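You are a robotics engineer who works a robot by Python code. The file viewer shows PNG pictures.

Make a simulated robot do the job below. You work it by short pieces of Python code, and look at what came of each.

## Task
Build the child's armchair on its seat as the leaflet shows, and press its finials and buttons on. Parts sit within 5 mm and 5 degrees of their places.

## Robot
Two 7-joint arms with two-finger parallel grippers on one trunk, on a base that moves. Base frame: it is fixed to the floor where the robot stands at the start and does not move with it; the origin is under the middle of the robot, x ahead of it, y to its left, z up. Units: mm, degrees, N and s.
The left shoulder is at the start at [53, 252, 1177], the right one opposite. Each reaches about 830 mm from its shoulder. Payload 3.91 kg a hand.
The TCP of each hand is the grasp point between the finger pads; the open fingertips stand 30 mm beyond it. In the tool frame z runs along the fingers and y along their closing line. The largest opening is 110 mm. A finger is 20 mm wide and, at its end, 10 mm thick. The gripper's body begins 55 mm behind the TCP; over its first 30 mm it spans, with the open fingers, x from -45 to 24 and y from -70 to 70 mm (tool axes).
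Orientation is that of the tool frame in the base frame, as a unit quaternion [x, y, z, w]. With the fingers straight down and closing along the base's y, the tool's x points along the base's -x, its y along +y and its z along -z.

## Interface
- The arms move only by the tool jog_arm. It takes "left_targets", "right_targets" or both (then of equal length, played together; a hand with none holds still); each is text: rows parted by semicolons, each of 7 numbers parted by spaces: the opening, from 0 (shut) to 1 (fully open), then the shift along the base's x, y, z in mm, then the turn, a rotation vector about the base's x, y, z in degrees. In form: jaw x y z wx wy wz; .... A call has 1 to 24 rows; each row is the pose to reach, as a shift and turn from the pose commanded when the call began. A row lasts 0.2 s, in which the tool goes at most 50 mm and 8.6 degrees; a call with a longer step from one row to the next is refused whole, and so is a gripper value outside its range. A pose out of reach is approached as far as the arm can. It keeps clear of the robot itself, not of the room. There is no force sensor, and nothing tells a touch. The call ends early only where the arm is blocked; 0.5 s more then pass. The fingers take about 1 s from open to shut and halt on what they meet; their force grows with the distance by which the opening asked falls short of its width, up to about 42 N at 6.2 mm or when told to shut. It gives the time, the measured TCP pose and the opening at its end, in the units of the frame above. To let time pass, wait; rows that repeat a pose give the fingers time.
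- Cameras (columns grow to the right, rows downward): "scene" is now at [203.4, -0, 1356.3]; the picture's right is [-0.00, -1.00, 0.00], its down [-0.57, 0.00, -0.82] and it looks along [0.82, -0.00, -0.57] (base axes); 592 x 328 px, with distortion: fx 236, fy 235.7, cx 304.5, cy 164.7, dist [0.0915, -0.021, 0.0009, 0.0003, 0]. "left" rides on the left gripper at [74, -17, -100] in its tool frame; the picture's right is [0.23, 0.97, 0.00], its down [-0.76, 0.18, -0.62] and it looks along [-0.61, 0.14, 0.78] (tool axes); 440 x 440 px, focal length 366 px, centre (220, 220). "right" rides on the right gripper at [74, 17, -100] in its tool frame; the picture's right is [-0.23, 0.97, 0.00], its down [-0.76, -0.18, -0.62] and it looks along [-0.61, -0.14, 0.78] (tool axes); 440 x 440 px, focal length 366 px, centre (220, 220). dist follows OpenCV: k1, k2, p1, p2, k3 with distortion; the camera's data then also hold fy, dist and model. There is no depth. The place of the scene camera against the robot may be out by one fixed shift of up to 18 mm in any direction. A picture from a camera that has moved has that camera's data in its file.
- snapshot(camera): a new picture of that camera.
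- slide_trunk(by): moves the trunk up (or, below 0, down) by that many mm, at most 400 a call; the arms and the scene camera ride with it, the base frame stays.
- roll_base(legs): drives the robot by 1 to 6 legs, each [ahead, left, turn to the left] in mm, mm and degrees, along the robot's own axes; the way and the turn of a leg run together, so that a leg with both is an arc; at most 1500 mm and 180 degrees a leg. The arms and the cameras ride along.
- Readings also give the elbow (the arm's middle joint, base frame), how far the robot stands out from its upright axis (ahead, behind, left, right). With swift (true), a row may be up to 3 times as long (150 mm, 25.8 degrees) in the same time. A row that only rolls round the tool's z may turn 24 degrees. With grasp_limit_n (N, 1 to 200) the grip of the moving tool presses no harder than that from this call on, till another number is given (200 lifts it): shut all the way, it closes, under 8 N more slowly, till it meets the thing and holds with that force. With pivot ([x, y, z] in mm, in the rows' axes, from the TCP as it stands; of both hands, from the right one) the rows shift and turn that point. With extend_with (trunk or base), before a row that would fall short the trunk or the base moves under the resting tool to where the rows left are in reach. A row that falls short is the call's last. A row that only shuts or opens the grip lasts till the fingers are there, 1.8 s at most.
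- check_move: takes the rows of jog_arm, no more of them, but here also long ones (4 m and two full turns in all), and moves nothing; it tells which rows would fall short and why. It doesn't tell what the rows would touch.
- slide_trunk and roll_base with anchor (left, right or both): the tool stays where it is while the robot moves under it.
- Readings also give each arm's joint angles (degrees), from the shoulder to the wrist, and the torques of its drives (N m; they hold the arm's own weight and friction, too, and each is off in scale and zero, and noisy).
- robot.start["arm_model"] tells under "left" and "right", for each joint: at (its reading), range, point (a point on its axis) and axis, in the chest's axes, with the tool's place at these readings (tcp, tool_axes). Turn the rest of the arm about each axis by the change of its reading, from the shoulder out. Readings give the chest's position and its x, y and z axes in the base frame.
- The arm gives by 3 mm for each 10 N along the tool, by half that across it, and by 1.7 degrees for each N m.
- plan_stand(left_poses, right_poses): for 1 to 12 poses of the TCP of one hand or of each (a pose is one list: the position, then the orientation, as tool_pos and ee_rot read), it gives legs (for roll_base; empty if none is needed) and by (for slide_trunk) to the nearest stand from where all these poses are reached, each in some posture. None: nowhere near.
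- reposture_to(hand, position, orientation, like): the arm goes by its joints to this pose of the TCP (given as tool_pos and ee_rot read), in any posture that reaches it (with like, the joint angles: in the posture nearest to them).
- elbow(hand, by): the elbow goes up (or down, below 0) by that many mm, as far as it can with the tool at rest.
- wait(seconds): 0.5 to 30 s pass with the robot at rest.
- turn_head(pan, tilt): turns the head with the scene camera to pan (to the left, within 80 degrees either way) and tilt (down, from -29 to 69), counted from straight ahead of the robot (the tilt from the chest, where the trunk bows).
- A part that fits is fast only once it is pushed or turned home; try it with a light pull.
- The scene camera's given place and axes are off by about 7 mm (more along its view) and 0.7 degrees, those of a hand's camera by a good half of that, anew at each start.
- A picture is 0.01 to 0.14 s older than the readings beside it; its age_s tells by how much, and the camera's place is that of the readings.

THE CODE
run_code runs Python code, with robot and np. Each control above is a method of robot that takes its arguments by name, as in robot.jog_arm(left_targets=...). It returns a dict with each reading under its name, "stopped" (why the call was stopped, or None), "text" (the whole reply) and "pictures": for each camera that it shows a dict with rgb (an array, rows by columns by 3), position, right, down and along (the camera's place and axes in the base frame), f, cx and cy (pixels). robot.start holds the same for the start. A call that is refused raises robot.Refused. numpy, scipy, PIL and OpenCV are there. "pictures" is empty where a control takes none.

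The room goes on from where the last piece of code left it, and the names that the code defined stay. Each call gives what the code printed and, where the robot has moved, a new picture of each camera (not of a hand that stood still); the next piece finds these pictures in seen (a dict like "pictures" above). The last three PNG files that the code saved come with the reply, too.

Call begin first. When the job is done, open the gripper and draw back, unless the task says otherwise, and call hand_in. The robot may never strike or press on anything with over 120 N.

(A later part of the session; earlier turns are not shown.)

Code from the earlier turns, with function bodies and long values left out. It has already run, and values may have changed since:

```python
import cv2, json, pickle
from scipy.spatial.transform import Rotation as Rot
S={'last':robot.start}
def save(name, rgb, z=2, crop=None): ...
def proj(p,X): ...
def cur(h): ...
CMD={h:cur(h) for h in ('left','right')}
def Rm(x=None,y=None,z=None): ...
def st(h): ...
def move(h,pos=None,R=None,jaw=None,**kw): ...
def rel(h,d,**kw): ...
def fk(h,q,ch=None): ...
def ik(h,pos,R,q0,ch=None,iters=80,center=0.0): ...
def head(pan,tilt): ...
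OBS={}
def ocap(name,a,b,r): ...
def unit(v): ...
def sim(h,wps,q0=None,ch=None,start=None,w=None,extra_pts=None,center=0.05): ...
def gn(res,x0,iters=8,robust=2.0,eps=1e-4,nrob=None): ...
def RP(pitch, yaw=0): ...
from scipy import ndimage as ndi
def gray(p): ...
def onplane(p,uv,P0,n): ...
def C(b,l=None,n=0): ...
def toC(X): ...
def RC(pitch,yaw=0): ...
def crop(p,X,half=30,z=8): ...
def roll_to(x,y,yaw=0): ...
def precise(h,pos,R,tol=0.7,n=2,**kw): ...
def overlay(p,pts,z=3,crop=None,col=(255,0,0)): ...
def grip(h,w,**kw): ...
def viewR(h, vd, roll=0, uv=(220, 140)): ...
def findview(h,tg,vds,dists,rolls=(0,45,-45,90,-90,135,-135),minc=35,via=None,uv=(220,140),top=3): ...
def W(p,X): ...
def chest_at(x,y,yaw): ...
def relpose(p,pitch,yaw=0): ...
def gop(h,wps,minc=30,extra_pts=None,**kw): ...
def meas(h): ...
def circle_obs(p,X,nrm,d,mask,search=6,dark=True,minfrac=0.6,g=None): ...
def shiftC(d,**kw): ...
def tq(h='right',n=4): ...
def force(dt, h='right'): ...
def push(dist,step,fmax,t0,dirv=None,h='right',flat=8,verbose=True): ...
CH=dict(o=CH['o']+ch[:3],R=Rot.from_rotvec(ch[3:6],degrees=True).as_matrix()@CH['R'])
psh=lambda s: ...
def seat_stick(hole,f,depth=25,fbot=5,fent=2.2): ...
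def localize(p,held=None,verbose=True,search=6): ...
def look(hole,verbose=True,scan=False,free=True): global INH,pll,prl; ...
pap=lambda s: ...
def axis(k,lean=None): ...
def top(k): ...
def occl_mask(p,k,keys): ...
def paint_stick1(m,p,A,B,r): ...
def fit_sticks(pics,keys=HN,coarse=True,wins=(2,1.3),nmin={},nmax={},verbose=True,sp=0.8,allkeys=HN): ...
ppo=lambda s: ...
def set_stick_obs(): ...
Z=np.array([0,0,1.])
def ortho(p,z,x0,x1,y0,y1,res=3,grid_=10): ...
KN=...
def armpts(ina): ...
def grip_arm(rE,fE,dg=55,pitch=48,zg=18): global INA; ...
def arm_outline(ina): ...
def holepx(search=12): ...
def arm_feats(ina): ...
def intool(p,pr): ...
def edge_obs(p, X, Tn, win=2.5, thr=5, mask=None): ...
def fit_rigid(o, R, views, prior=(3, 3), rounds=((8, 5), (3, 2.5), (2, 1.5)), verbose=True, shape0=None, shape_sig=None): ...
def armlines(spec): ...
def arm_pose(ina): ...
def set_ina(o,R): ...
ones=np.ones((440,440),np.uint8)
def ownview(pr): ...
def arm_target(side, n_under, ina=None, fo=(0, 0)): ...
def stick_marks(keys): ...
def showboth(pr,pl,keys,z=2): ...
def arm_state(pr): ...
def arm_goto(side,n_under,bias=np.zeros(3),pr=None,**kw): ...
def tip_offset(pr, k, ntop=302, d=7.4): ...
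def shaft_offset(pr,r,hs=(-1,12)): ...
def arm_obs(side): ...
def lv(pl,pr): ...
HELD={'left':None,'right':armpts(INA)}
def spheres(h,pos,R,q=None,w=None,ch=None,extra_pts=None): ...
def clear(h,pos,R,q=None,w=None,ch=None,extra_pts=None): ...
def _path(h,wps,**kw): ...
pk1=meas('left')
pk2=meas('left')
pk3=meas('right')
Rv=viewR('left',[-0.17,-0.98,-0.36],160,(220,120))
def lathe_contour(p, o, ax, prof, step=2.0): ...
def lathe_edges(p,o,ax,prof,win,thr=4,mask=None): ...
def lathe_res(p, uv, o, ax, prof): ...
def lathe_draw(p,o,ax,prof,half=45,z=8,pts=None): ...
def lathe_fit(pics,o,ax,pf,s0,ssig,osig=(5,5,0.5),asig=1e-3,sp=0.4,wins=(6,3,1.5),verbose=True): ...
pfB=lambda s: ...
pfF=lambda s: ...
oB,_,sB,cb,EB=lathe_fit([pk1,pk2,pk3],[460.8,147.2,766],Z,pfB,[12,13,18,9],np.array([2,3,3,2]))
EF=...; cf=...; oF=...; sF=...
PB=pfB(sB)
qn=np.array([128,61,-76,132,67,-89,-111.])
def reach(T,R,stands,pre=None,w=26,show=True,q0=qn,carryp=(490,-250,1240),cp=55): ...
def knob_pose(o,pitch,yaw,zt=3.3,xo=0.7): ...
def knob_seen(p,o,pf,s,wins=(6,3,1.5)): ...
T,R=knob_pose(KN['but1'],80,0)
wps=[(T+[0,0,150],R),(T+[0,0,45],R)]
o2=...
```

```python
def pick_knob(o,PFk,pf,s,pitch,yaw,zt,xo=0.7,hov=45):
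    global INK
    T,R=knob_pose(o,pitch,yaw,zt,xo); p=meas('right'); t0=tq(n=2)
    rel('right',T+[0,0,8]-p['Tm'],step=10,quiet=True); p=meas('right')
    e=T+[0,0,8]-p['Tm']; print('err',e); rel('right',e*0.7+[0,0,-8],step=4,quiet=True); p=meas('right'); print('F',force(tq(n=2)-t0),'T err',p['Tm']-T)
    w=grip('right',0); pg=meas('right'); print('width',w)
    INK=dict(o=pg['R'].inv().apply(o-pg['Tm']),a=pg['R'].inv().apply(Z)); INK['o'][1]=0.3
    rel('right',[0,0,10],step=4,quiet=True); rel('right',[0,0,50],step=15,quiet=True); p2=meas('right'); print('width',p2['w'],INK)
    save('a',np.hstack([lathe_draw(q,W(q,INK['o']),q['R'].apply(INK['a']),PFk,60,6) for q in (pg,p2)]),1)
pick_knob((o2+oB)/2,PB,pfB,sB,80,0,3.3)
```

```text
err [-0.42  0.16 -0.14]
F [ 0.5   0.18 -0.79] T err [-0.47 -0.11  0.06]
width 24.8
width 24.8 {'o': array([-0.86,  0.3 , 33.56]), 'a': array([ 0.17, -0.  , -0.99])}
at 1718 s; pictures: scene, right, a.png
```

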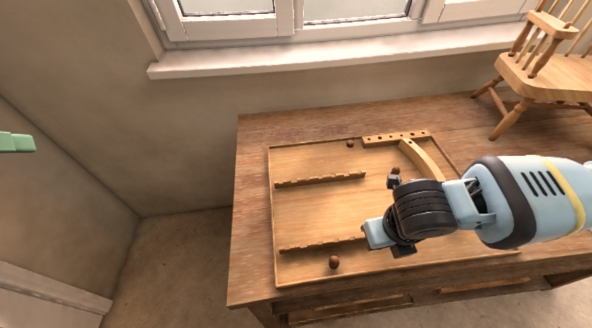

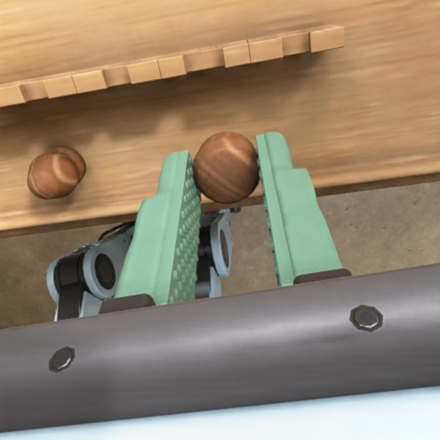

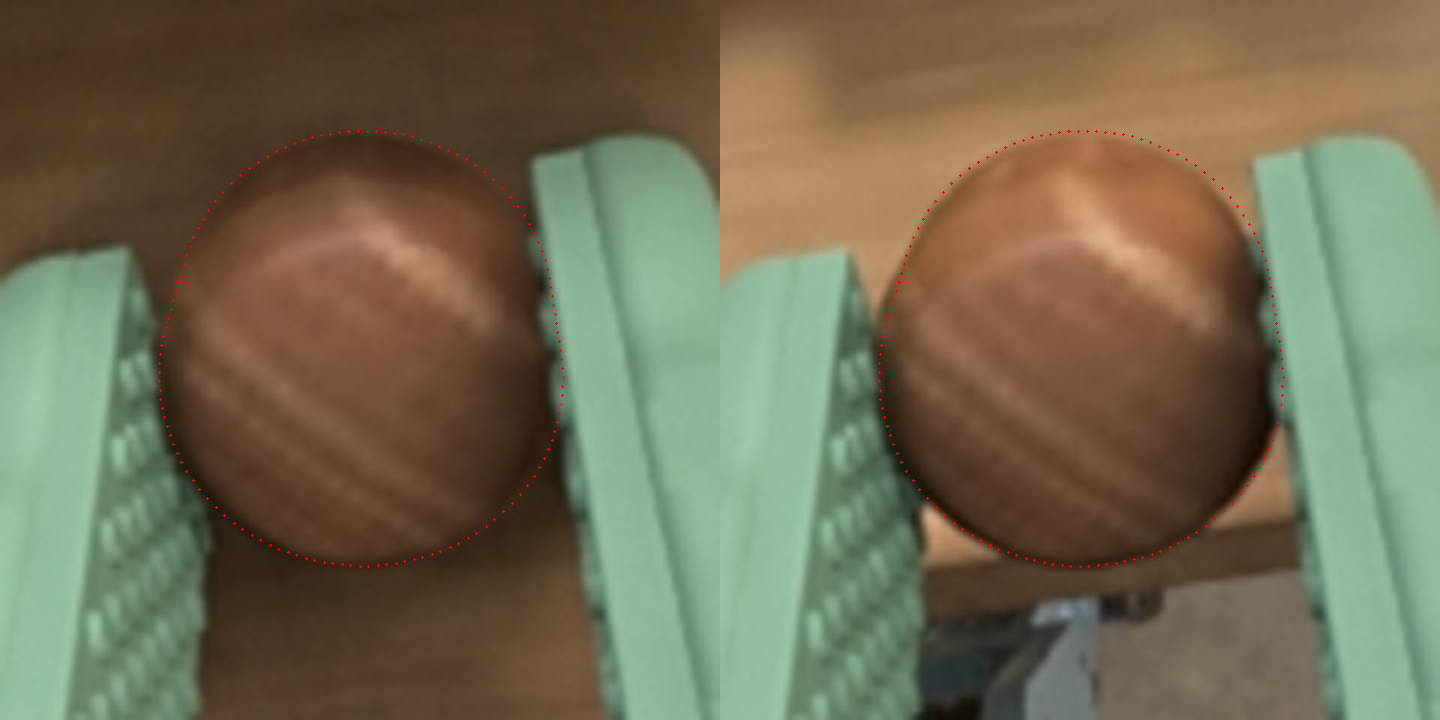

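```python
INK['o'][1]=0.0
HELD['right']=np.array([[*(INK['o']+INK['a']*8),15]])
print(gop('right',[(np.array([500,150,960.]),RP(75,0)),(np.array([640,200,1170.]),RP(60,0))],minc=25))
pr=meas('right'); tg=W(pr,INK['o'])
o1=findview('left',tg,[[0.1,-0.7,0.7],[-0.1,-0.7,0.7]],[230,260],rolls=(-120,-100,-140),minc=40)
ok=gop('left',[(o1[0][1],o1[0][2])],minc=40); pl=meas('left'); pr=meas('right')
save('a',lathe_draw(pl,W(pr,INK['o']),pr['R'].apply(INK['a']),PB,40,10),1)
```

```text
True
[ 659.  292. 1080.] (array([-0.1, -0.7,  0.7]), 230, -140) {'err': 0.0, 'margin': 10, 'q': array([  59.,   -5.,  -27.,   67.,  119.,  -58., -117.]), 'near': {'other': 81, 'table': 160, 'tray': 175, 'lwall': 199}}
[ 662.  313. 1059.] (array([-0.1, -0.7,  0.7]), 260, -140) {'err': 0.0, 'margin': 10, 'q': array([  58.,   -4.,  -25.,   65.,  120.,  -62., -119.]), 'near': {'other': 107, 'tray': 154, 'table': 157, 'lwall': 198}}
[ 633.  289. 1080.] (array([ 0.1, -0.7,  0.7]), 230, -140) {'err': 0.0, 'margin': 9, 'q': array([  50.,   -0.,  -35.,   87.,  112.,  -33., -113.]), 'near': {'other': 79, 'table': 141, 'tray': 165, 'lwall': 198}}
at 1727 s; pictures: scene, right, left, a.png
```

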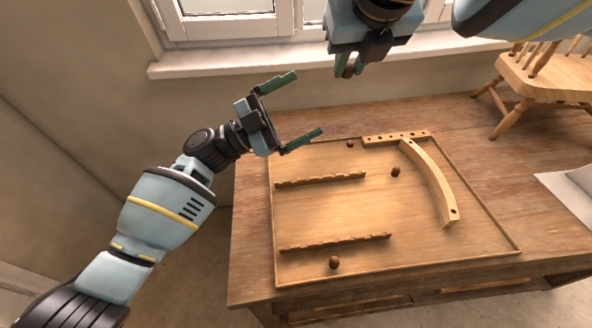

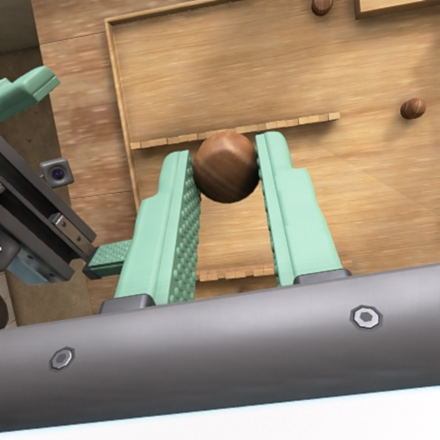

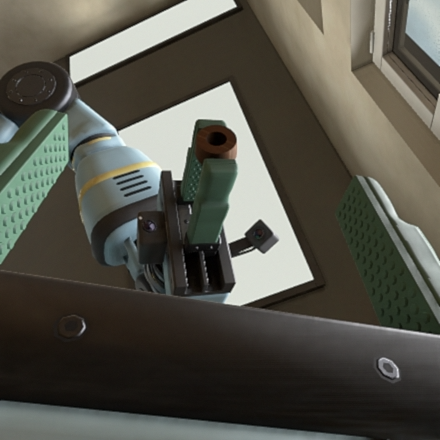

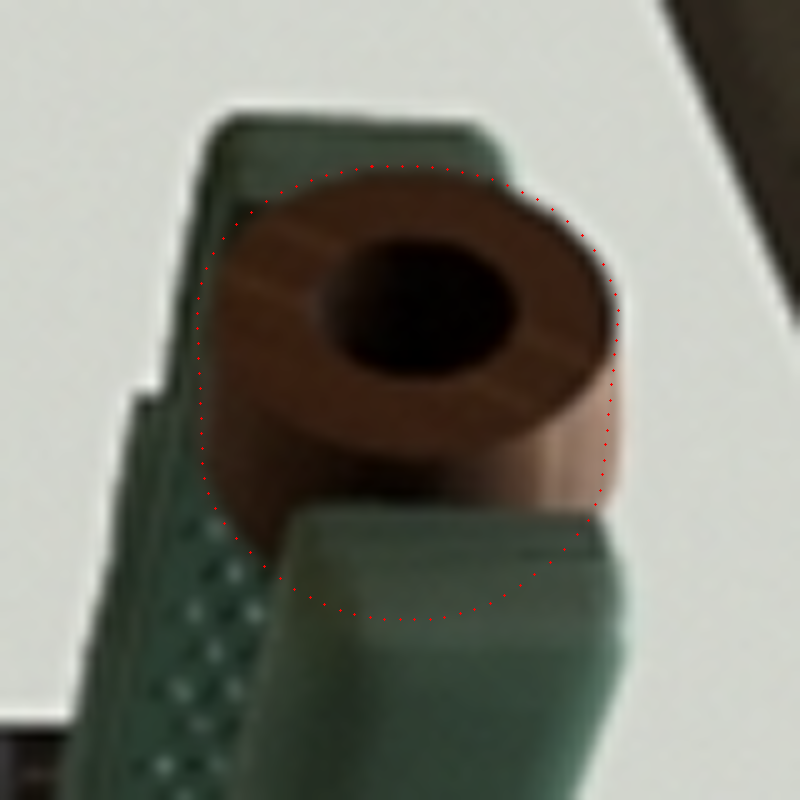

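```python
pfB2=lambda s:[(0,s[0]),(s[1],s[2]),(s[3],s[4]),(s[5],s[6])]
oB2,_,sB2,cb,EB=lathe_fit([pk1,pk2,pk3],oB,Z,pfB2,[12.5,11,13,16,10.5,17,5],np.array([1,2,1,2,1,1,1]),wins=(2,1.5,1.2))
q=intool(pl,pr); a=INK['a']
o_=circle_obs(q,INK['o'],a,12.6,ones,search=5,minfrac=0.5); print(o_, onplane(q,o_[0],INK['o'],a) if o_ else None)
save('a',np.hstack([lathe_draw(cb[0],oB2,Z,pfB2(sB2),28,14,EB[0]),lathe_draw(q,INK['o'],a,pfB2(sB2),28,14)]),1)
```

```text
o [459.62 147.95 766.35] ax [0. 0. 1.] shape [12.32 12.   13.23 16.55 10.98 16.96  5.  ] n [50, 65, 82] mad 0.25 sd [0.24 0.31 0.28 0.   0.  ] off [[0.2, 0.2, -0.2], [-0.1, -0.5, 0.2], [-0.1, 0.3, 0.1]]
(array([216.25, 138.27]), 0.8333333333333334, np.float64(-0.3373979813146486)) [-0.31  0.05 33.66]
at 1727 s; pictures: a.png
```

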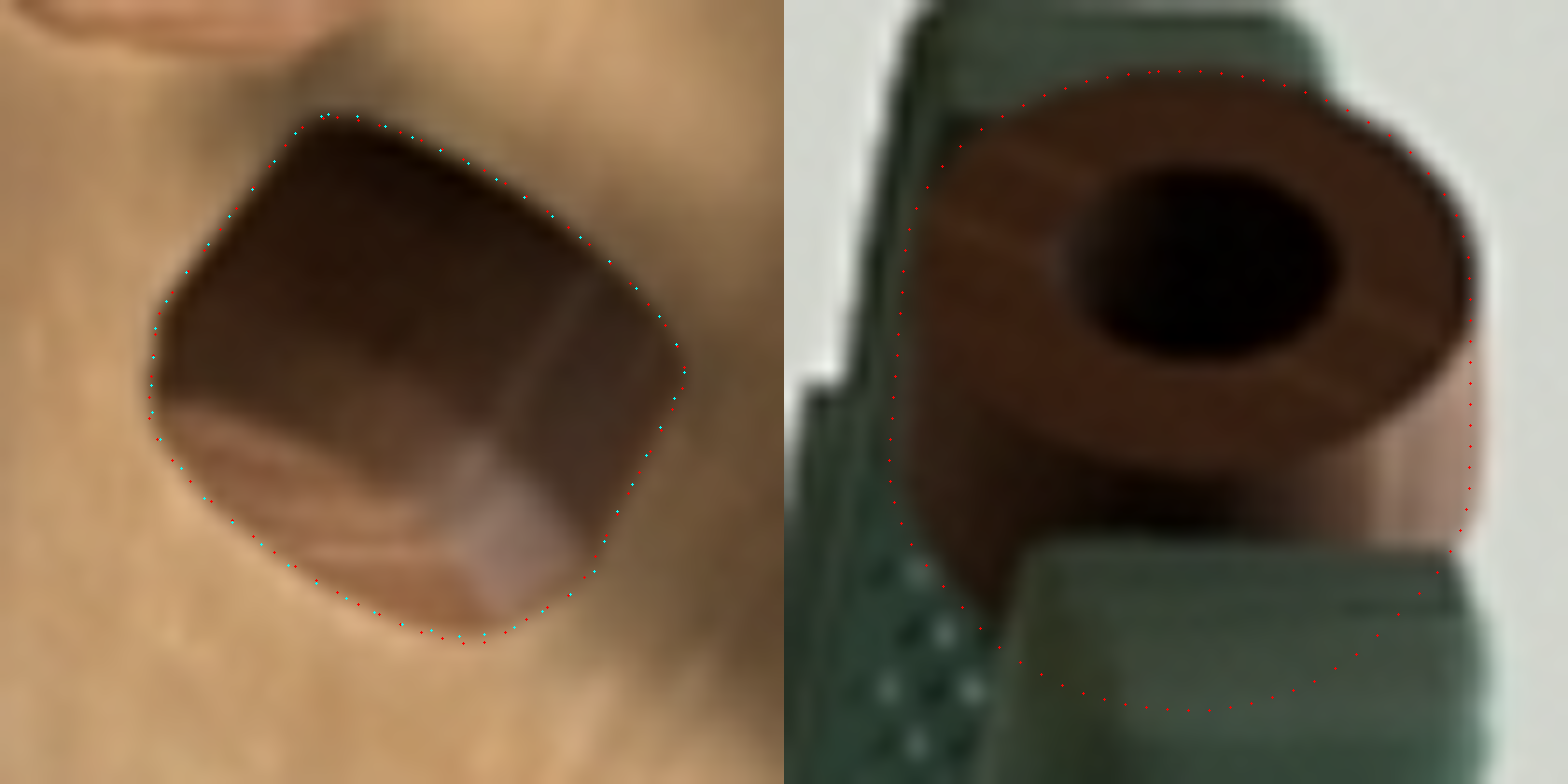

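```python
INK['o']=np.array([-0.55,0,33.6]); pfB=pfB2; sB=sB2.copy(); PB=pfB(sB)
print(gop('left',[(CMD['left'][0]+[-40,120,30],CMD['left'][1]),relpose([450,290,1170],45)],minc=30))
print(gop('right',[relpose([500,-250,1230],60)],minc=30)); st('right')
def knob_target(k,n_bot,yaw=0,tip=None):
    A,B=axis(k); a=unit(B-A); tip=B if tip is None else tip; P=tip+a*(n_bot-toC(tip)[2])/(a@CH['R'][:,2])
    f=CH['R']@[np.cos(np.radians(yaw)),np.sin(np.radians(yaw)),0]
    Rw=Rm(x=np.cross(a,f),z=a); Rt=Rm(x=[0,-1,0],z=INK['a']); R=Rw*Rt.inv()
    return P-R.apply(INK['o']),R
T,R=knob_target('AL',175,15); print(T,(R*RC(80,15).inv()).as_rotvec(degrees=True))
_=reach(T,R,[(100,y,a) for y in (-150,-200,-250,-300) for a in (5,15,25)],show=6,q0=np.array(S['last']['right_joint angles']),carryp=(500,-250,1230),cp=60)
```

```text
True
True
right pos [ 611.   149.6 1229.8] cmd [ 612.33  147.48 1230.  ] angerr [-0.18 -0.16 -0.28] w 24.8 q [121.8, 51.4, -71.1, 112.4, 82.0, -98.9, -121.3]
[ 819.4  -439.91 1165.82] [0.05 0.35 0.01]
   ((100, -300, 15), {'err': 0.0, 'margin': 13, 'q': array([ 129.,   25.,  -90.,   39.,   93., -102., -143.]), 'near': {'AL': 40, 'armL': 52, 'ALv': 69, 'L1': 77}, 'elb': array([ 535., -562., 1268.])})
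   ((100, -150, 15), {'err': 0.0, 'margin': 12, 'q': array([ 130.,   40.,  -90.,   41.,   91., -103., -156.]), 'near': {'AL': 40, 'armL': 52, 'ALv': 69, 'L1': 77}, 'elb': array([ 517., -497., 1261.])})
   ((100, -200, 15), {'err': 0.0, 'margin': 12, 'q': array([ 130.,   36.,  -90.,   43.,   92., -103., -150.]), 'near': {'AL': 40, 'armL': 52, 'ALv': 69, 'L1': 77}, 'elb': array([ 523., -525., 1265.])})
   ((100, -250, 15), {'err': 0.0, 'margin': 12, 'q': array([ 129.,   31.,  -90.,   42.,   93., -103., -146.]), 'near': {'AL': 40, 'armL': 52, 'ALv': 69, 'L1': 77}, 'elb': array([ 531., -546., 1264.])})
   ((100, -300, 25), {'err': 0.0, 'margin': 11, 'q': array([ 131.,   46.,  -91.,   60.,   93., -104., -133.]), 'near': {'AL': 40, 'armL': 52, 'ALv': 69, 'L1': 77}, 'elb': array([ 563., -603., 1259.])})
   ((100, -250, 25), {'err': 0.0, 'margin': 10, 'q': array([ 132.,   52.,  -91.,   61.,   92., -105., -137.]), 'near': {'AL': 40, 'armL': 52, 'ALv': 69, 'L1': 77}, 'elb': array([ 551., -587., 1255.])})
at 1734 s; pictures: scene, right, left
```

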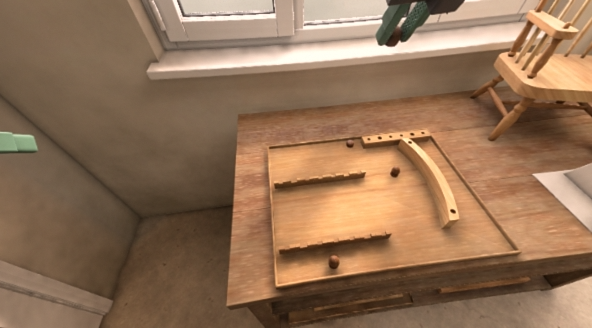

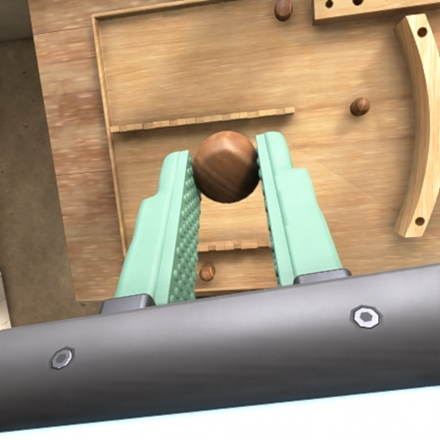

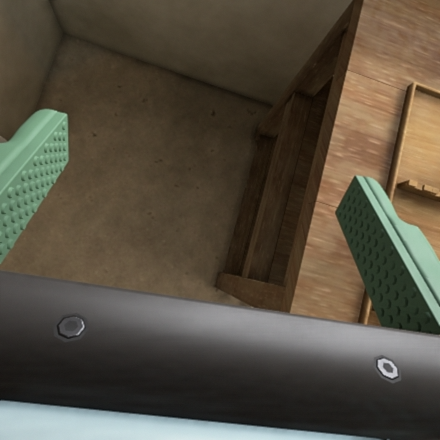

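```python
roll_to(104,-290,20); head(-35,25)
T,R=knob_target('AL',152,15); f=CH['R']@[np.cos(np.radians(15)),np.sin(np.radians(15)),0]
print(gop('right',[(T-f*60+[0,0,50],R),(T-f*22,R)],minc=10,step=30)); st('right')
tg=C('AL',138); vds=[[np.cos(np.radians(a)),np.sin(np.radians(a)),e] for a in (-50,-65,-80,-35) for e in (-0.05,)]
o1=findview('left',tg,vds,[260,300,340],rolls=(-100,-80,-60,-30),minc=45,top=4)
pr=meas('right'); save('a',overlay(pr,[top('AL')],3,(120,20,340,240)),1)
```

```text
base [106.3, -291.0, 20.2] None []
True
right pos [ 793.9 -436.8 1144.9] cmd [ 795.37 -436.04 1145.23] angerr [0.02 0.15 0.  ] w 24.8 q [120.8, 44.3, -85.1, 67.2, 90.7, -101.4, -128.6]
[ 771. -307. 1112.] (array([ 0.17, -0.98, -0.05]), 260, -100) {'err': 0.0, 'margin': 9, 'q': array([  91.,  -14.,  -55.,   45.,   97.,  -37., -131.]), 'near': {'other': 46, 'armL': 85, 'seat': 96, 'ALv': 106}}
[ 764. -267. 1114.] (array([ 0.17, -0.98, -0.05]), 300, -100) {'err': 0.0, 'margin': 9, 'q': array([  89.,   -8.,  -55.,   52.,   97.,  -39., -129.]), 'near': {'other': 76, 'seat': 121, 'armL': 123, 'ALv': 146}}
[ 757. -228. 1116.] (array([ 0.17, -0.98, -0.05]), 340, -100) {'err': 0.0, 'margin': 9, 'q': array([  88.,   -2.,  -53.,   57.,   97.,  -41., -128.]), 'near': {'other': 109, 'seat': 152, 'armL': 163, 'ALv': 185}}
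[ 755. -228. 1108.] (array([ 0.17, -0.98, -0.05]), 340, -80) {'err': 0.0, 'margin': 9, 'q': array([  82.,   -2.,  -50.,   59.,  102.,  -35., -155.]), 'near': {'other': 107, 'seat': 154, 'armL': 163, 'ALv': 183}}
at 1745 s; pictures: scene, right, left, a.png
```

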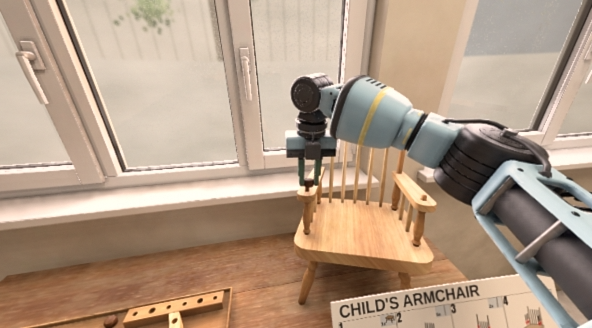

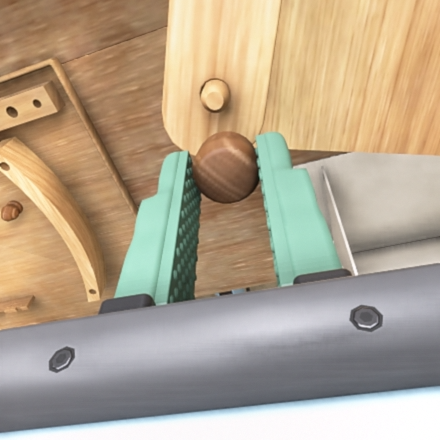

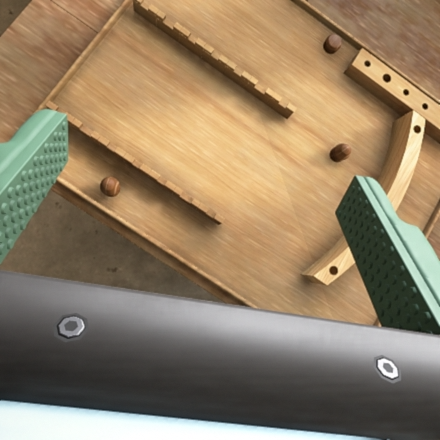

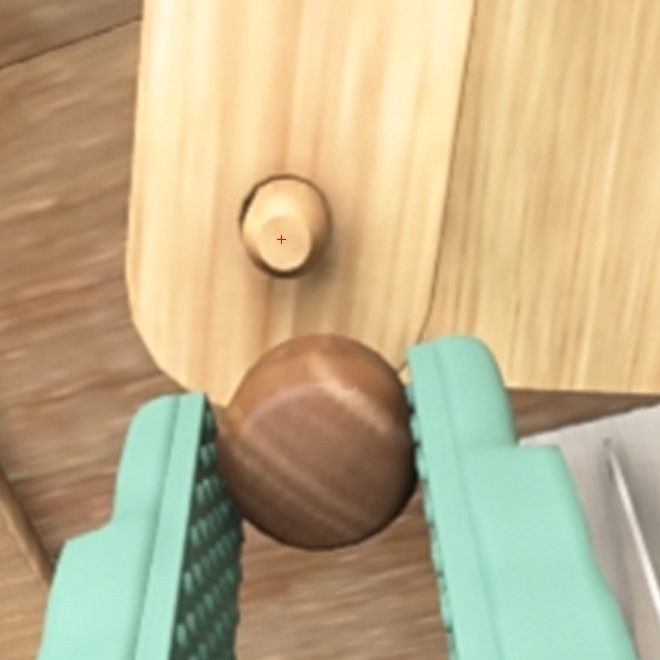

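```python
_,Tl,Rl,_,_=o1[1]; print(gop('left',[(Tl,Rl)],minc=45))
def find_tip(k,ntip,d=7.4):
    n_=CH['R'][:,2]; pr=meas('right'); B=top(k); B=B+n_*(ntip-toC(B)[2])
    o=circle_obs(pr,B,n_,d,ones,search=6,g=255-gray(pr)*2,minfrac=0.4)
    if o is None: print('no tip'); return pr,None
    X=onplane(pr,o[0],B,n_); print('tip',toC(X),o); return pr,X
pr,X=find_tip('AL',141); pl=meas('left')
save('a',np.hstack([overlay(pr,[X if X is not None else top('AL')],8,(170,55,260,145)),lathe_draw(pl,W(pr,INK['o']),pr['R'].apply(INK['a']),PB,45,8)]),1)
```

```text
True
tip [-180.27  140.21  141.  ] (array([213.48, 100.01]), 0.6388888888888888, np.float64(0.42300765648962213))
at 1749 s; pictures: scene, left, a.png
```

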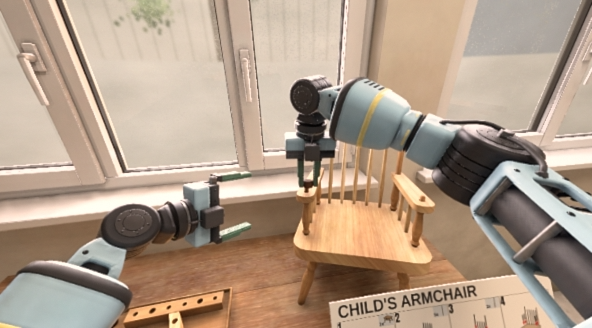

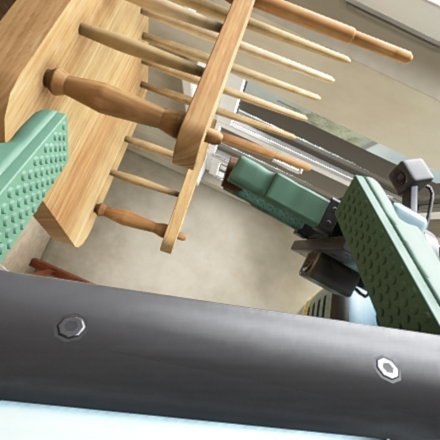

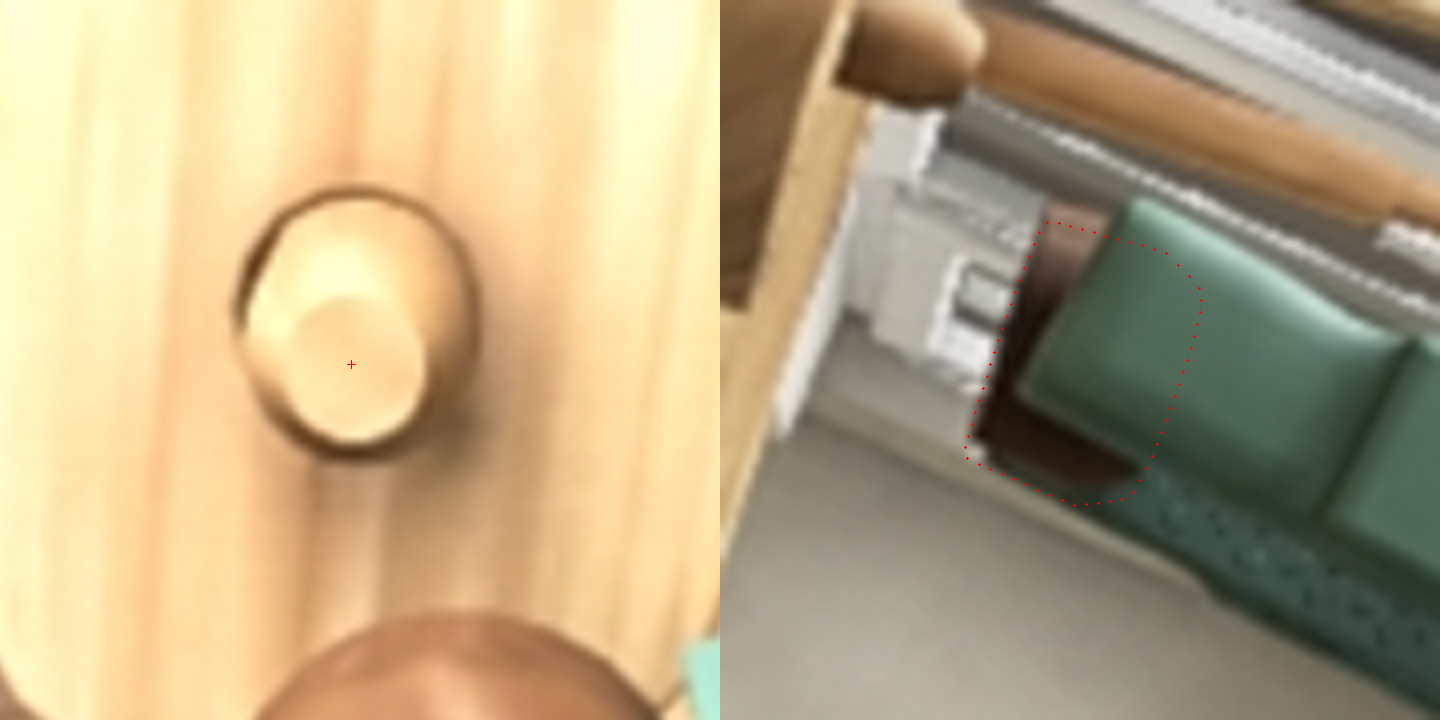

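```python
tipAL=X.copy(); T,R=knob_target('AL',145,15,tip=tipAL)
move('right',CMD['right'][0]+T-pr['Tm'],R*pr['R'].inv()*CMD['right'][1],quiet=True,step=10)
def kstate(pr): return toC(W(pr,INK['o'])),np.degrees((pr['R'].apply(INK['a'])@CH['R'])[:2])
def sideview(pl,X,half=40,z=10):
    # crop turned so that the chair's up is up
    c=proj(pl,X); d=proj(pl,X+CH['R'][:,2]*10)-c; ang=np.degrees(np.arctan2(d[0],-d[1]))
    M=cv2.getRotationMatrix2D(tuple(map(float,c)),ang,z); M[:,2]+=np.array([half*z,half*z])-c
    return cv2.warpAffine(pl['rgb'],M,(2*half*z,2*half*z),flags=cv2.INTER_CUBIC)
pr=meas('right'); pl=meas('left'); print(kstate(pr)); save('a',sideview(pl,tipAL,36,12),1)
```

```text
(array([-180.31,  140.67,  144.76]), array([0.18, 0.14]))
at 1751 s; pictures: scene, right, a.png
```

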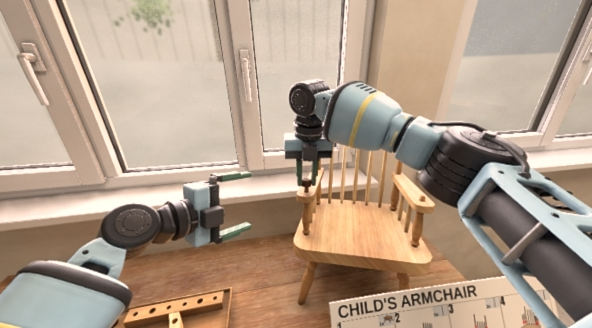

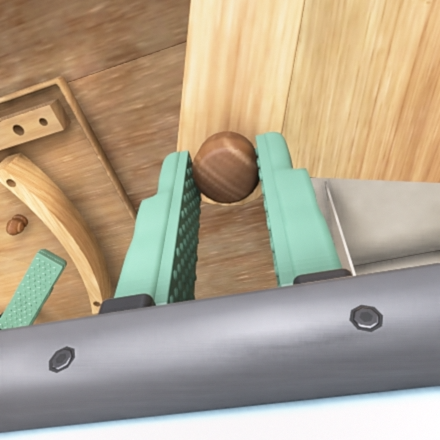

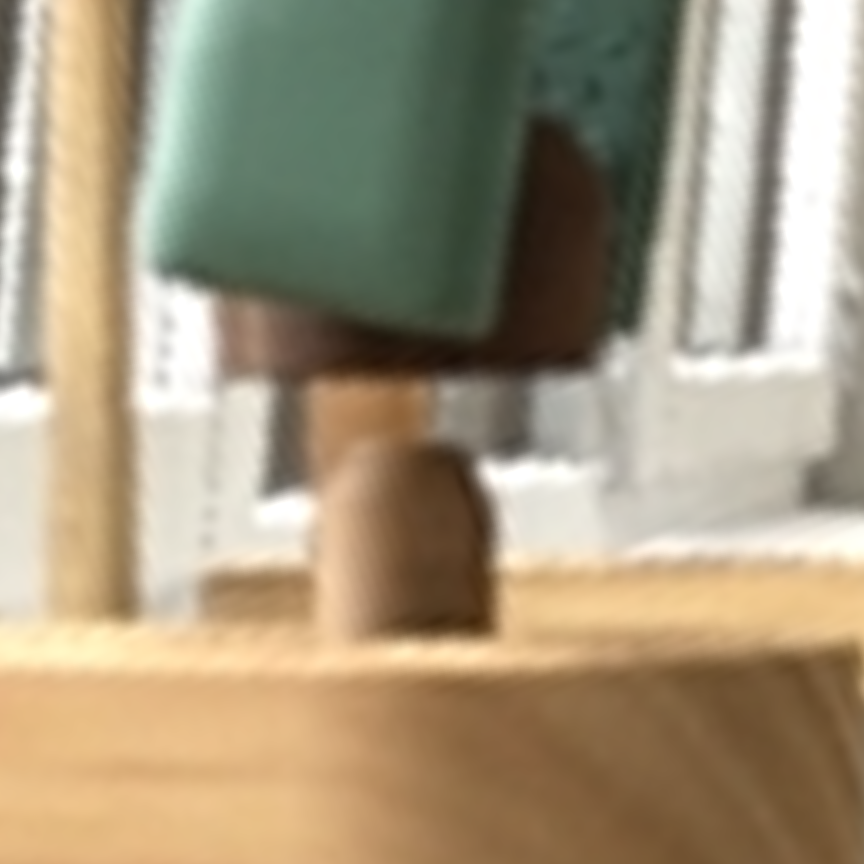

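```python
t0=tq(n=4); d,F=push(22,1,4,t0,flat=3)
pr=meas('right'); pl=meas('left'); print(kstate(pr)); save('a',sideview(pl,tipAL,36,12),1)
```

```text
(1, [-0.2, -0.1, 0.1], -1.1)
(2, [-0.1, 0.0, 0.0], -1.3)
(3, [-0.0, 0.0, -0.3], -0.4)
(4, [-0.1, -0.1, -0.1], -0.6)
(5, [0.1, 0.1, -0.4], 0.5)
(6, [-0.1, -0.0, -0.1], -0.7)
(7, [-0.0, 0.1, -0.1], -0.3)
(8, [0.0, 0.2, -0.2], -0.2)
(9, [-0.0, 0.1, -0.0], 0.3)
(10, [-0.1, 0.1, -0.2], -1.2)
(11, [0.0, -0.1, 0.0], -0.2)
(12, [-0.1, 0.2, 0.1], 0.6)
(13, [0.4, 0.3, -0.6], -0.3)
(14, [-0.1, 0.1, -0.1], -0.3)
(15, [-0.2, 0.1, 0.0], 0.4)
(16, [-0.1, 0.1, -0.3], -0.6)
(17, [-0.0, 0.0, -0.2], -0.7)
(18, [0.2, -0.3, 2.0], 0.3)
(19, [0.0, -0.2, 3.6], 1.3)
(20, [-0.0, -0.4, 5.7], 2.2)
(array([-180.17,  140.55,  127.96]), array([0.06, 0.13]))
at 1774 s; pictures: scene, right, a.png
```

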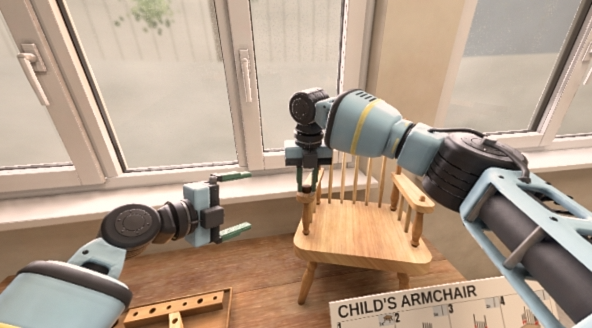

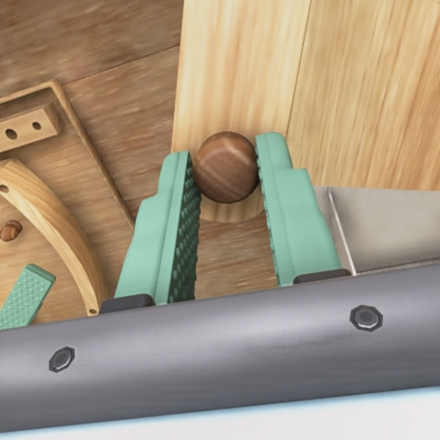

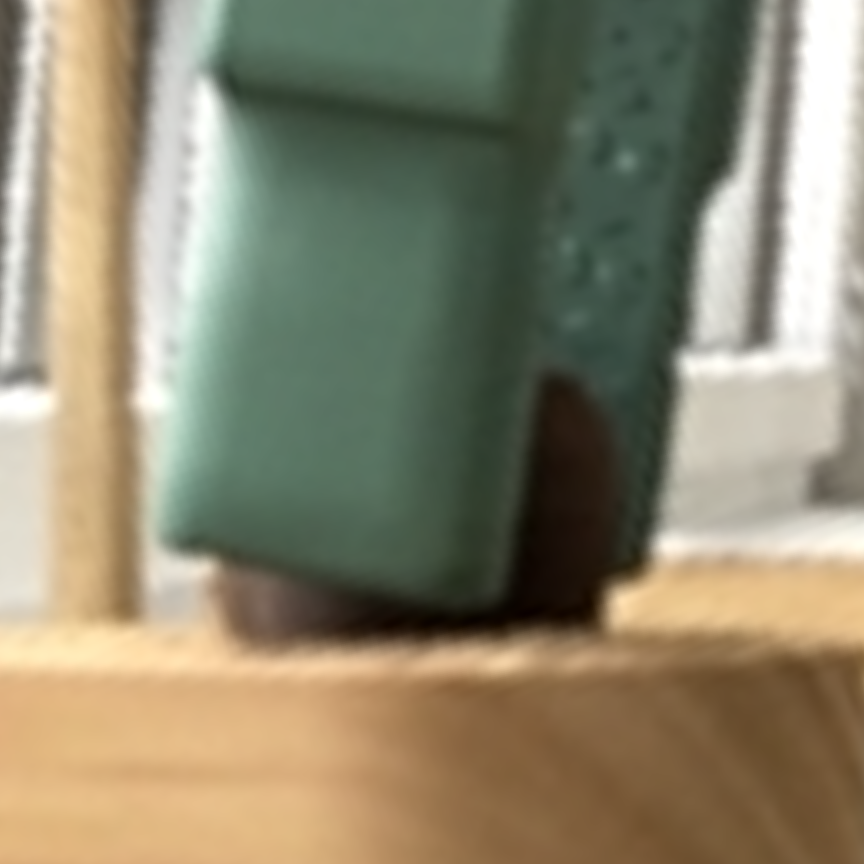

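```python
def Fnow(t0,n=2): return force(tq(n=n)-t0)@CH['R']
def press(t0,fmax,step=1.2,maxd=25,dirc=(0,0,-1),pl_X=None,gain=0.2,verbose=True):
    tot=np.zeros(3); F=Fnow(t0); ims=[]
    while F[2]<fmax and -tot[2]<maxd:
        d=np.array(dirc,float)*step; d[:2]+=np.clip(F[:2]*gain,-0.6,0.6); shiftC(d,step=3); tot+=d
        F=Fnow(t0); c=cur('right'); k=toC(c[0]+c[1].apply(INK['o']))
        if verbose: print(np.round(tot,1),'F',np.round(F,1),'knob',np.round(k,1),'w',S['last']['right_width'])
        if np.linalg.norm(F[:2])>6: print('side force'); break
    return tot,F
C0=(CMD['right'][0].copy(),CMD['right'][1]); pl0=pl
tot,F=press(t0,20)
pr=meas('right'); pl=meas('left'); print(kstate(pr)); save('a',np.hstack([sideview(q,tipAL,36,12) for q in (pl0,pl)]),1)
```

```text
[ 0.  -0.  -1.2] F [ 0.2 -0.1  6.8] knob [-180.8  139.8  127.4] w 24.8
[ 0.1 -0.1 -2.4] F [ 0.2 -0.2  8.4] knob [-179.9  140.   129. ] w 24.8
[ 0.1 -0.1 -3.6] F [ 0.3  0.2 11.9] knob [-180.7  139.6  128.5] w 24.8
[ 0.2 -0.1 -4.8] F [-0.2 -0.2 13. ] knob [-180.2  139.8  128.5] w 24.8
[ 0.1 -0.1 -6. ] F [ 0.3  0.2 14.9] knob [-179.6  138.7  127.3] w 24.8
[ 0.2 -0.1 -7.2] F [ 0.5  0.3 16.2] knob [-179.9  138.8  127.3] w 24.8
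[ 0.3 -0.  -8.4] F [ 0.4  0.1 17.7] knob [-181.8  141.   126.5] w 24.8
[ 0.4  0.  -9.6] F [ 0.2 -0.1 16.9] knob [-181.   140.1  124.9] w 24.4
[  0.4  -0.  -10.8] F [ 0.3 -0.4 18.1] knob [-181.2  140.   124.9] w 24.4
[  0.5  -0.1 -12. ] F [ 0.5 -0.4 20. ] knob [-180.9  140.3  124.4] w 24.4
(array([-180.96,  140.69,  125.15]), array([-0.5, -0.1]))
at 1790 s; pictures: scene, a.png
```

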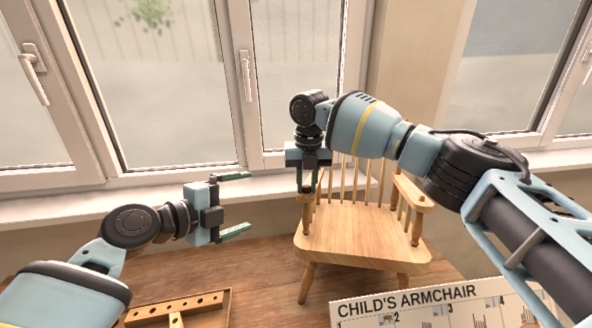

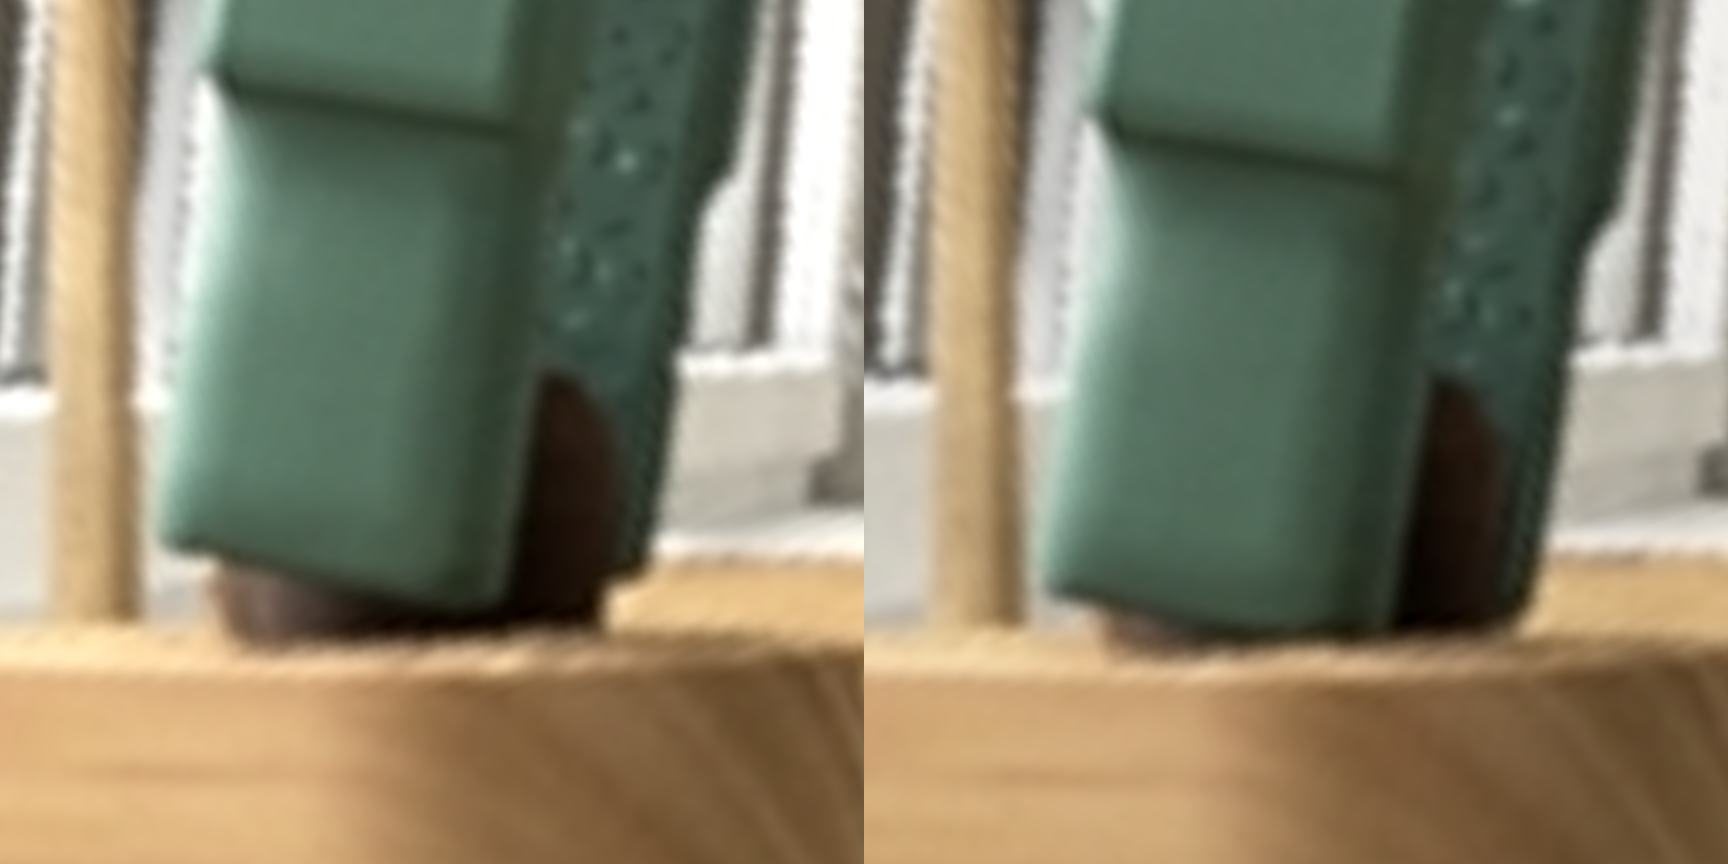

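```python
F=Fnow(t0); ims=[]
for i in range(20):
    s=2.5 if F[2]>7 else 1.0
    shiftC([0,0,s],step=3); F=Fnow(t0); c=cur('right'); k=toC(c[0]+c[1].apply(INK['o'])); print(s,np.round(F,1),np.round(k,1))
    if F[2]<0.5: break
plA=meas('left'); nA=toC(CMD['right'][0])[2]
for i in range(3):
    shiftC([0,0,1],step=3); F=Fnow(t0); c=cur('right'); k=toC(c[0]+c[1].apply(INK['o'])); print('pull',np.round(F,1),np.round(k,1))
    if F[2]<-3: break
pl=meas('left'); save('a',np.hstack([sideview(q,tipAL-CH['R'][:,2]*15,44,10) for q in (plA,pl)]),1)
```

```text
2.5 [ 0.1 -0.5 16.1] [-179.8  140.2  125.4]
2.5 [-0.2 -0.4 12.9] [-180.   139.7  124.5]
2.5 [0.4 0.1 8.1] [-180.3  139.7  124.5]
2.5 [0.3 0.5 5.1] [-179.9  139.5  124.6]
1.0 [0.5 0.5 3.6] [-180.   139.6  124.7]
1.0 [0.9 0.6 2.1] [-180.   139.6  124.7]
1.0 [-0.   0.3 -0.4] [-179.8  140.2  125.6]
pull [ 0.3  0.  -0.8] [-180.1  139.5  126.2]
pull [ 0.4 -0.2 -1.2] [-179.7  139.8  127.6]
pull [ 0.4 -0.2 -1.5] [-179.5  139.8  127.5]
at 1806 s; pictures: scene, a.png
```

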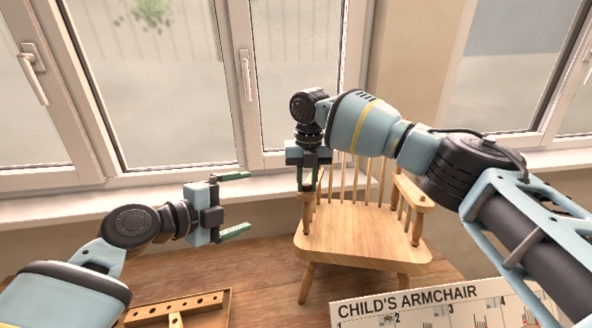

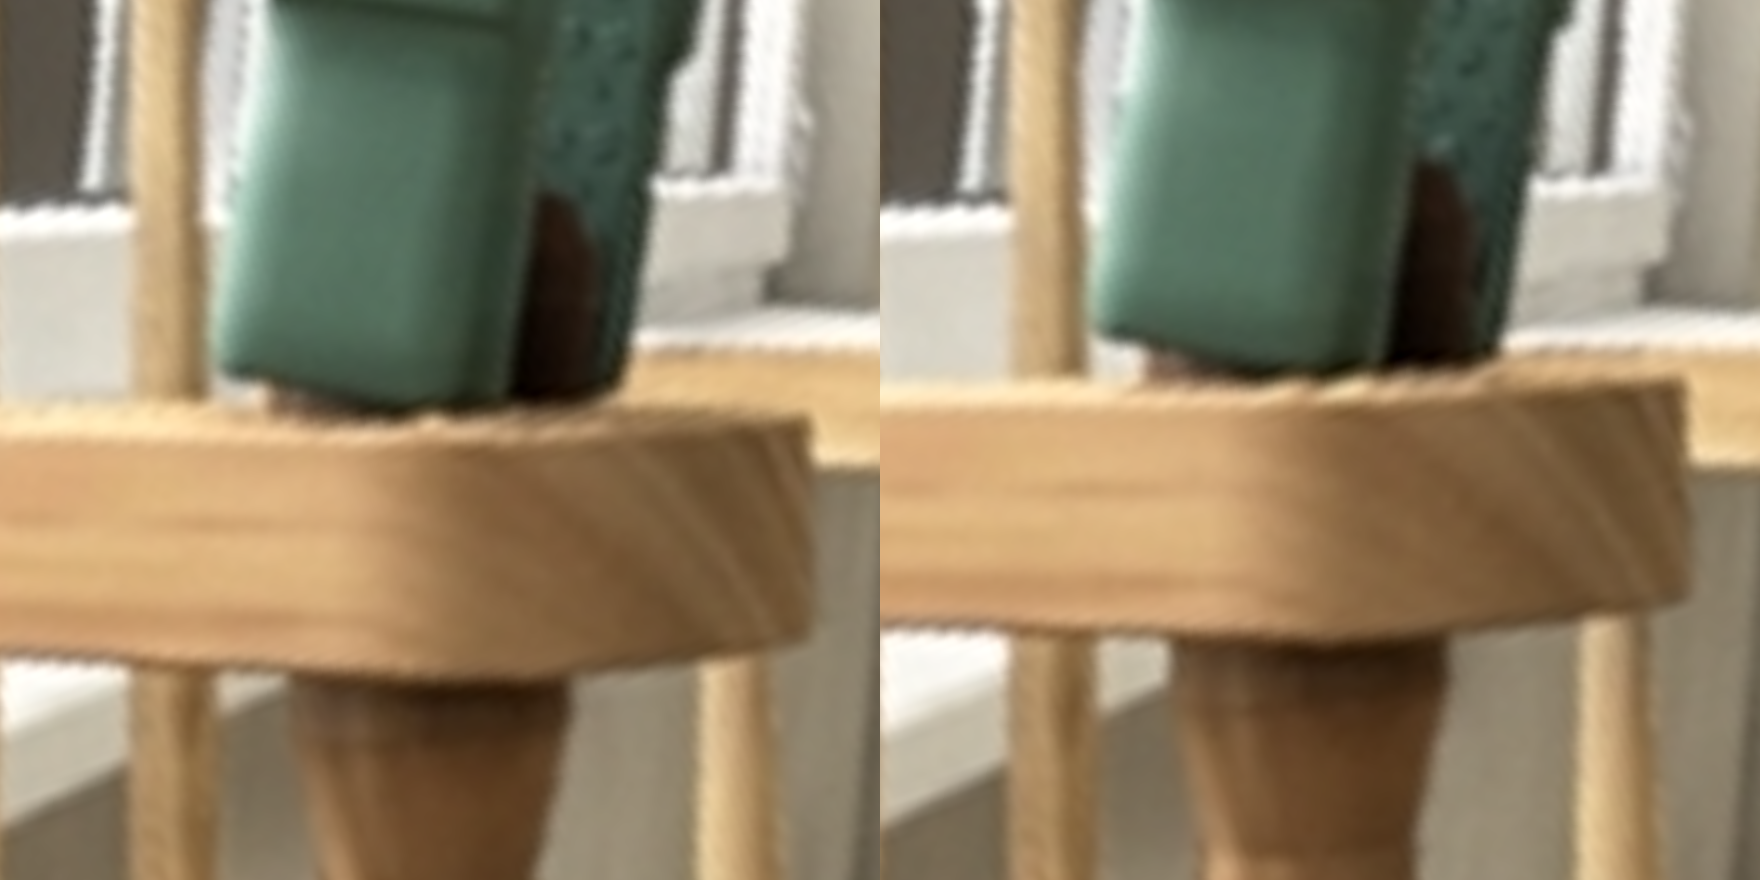

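```python
d,F=push(9,1,5,t0,flat=3); pr=meas('right'); print(kstate(pr)); shiftC([0,0,2.2]); print(Fnow(t0)); print(grip('right',46)); HELD['right']=None
shiftC([0,0,45],step=15); pl=meas('left'); pr=meas('right')
save('a',np.hstack([sideview(pl0,tipAL-CH['R'][:,2]*50,100,4),sideview(pl,tipAL-CH['R'][:,2]*50,100,4)]),1)
save('b',lathe_draw(pl,tipAL-CH['R'][:,2]*13,CH['R'][:,2],PB,36,10),1)
ocap('butL',C('AL',130),C('AL',134),14)
```

```text
(1, [-0.4, -0.2, -1.0], -1.1)
(2, [0.3, 0.2, -0.9], 0.8)
(3, [-0.2, -0.5, -0.5], 1.2)
(4, [-0.1, -0.2, 2.0], -0.2)
(5, [-0.1, -0.1, 4.2], 0.8)
(6, [-0.1, -0.2, 5.6], 1.8)
(array([-180.01,  139.65,  125.35]), array([0.02, 0.11]))
[0.6  0.23 2.41]
46.5
at 1816 s; pictures: scene, right, a.png, b.png
```

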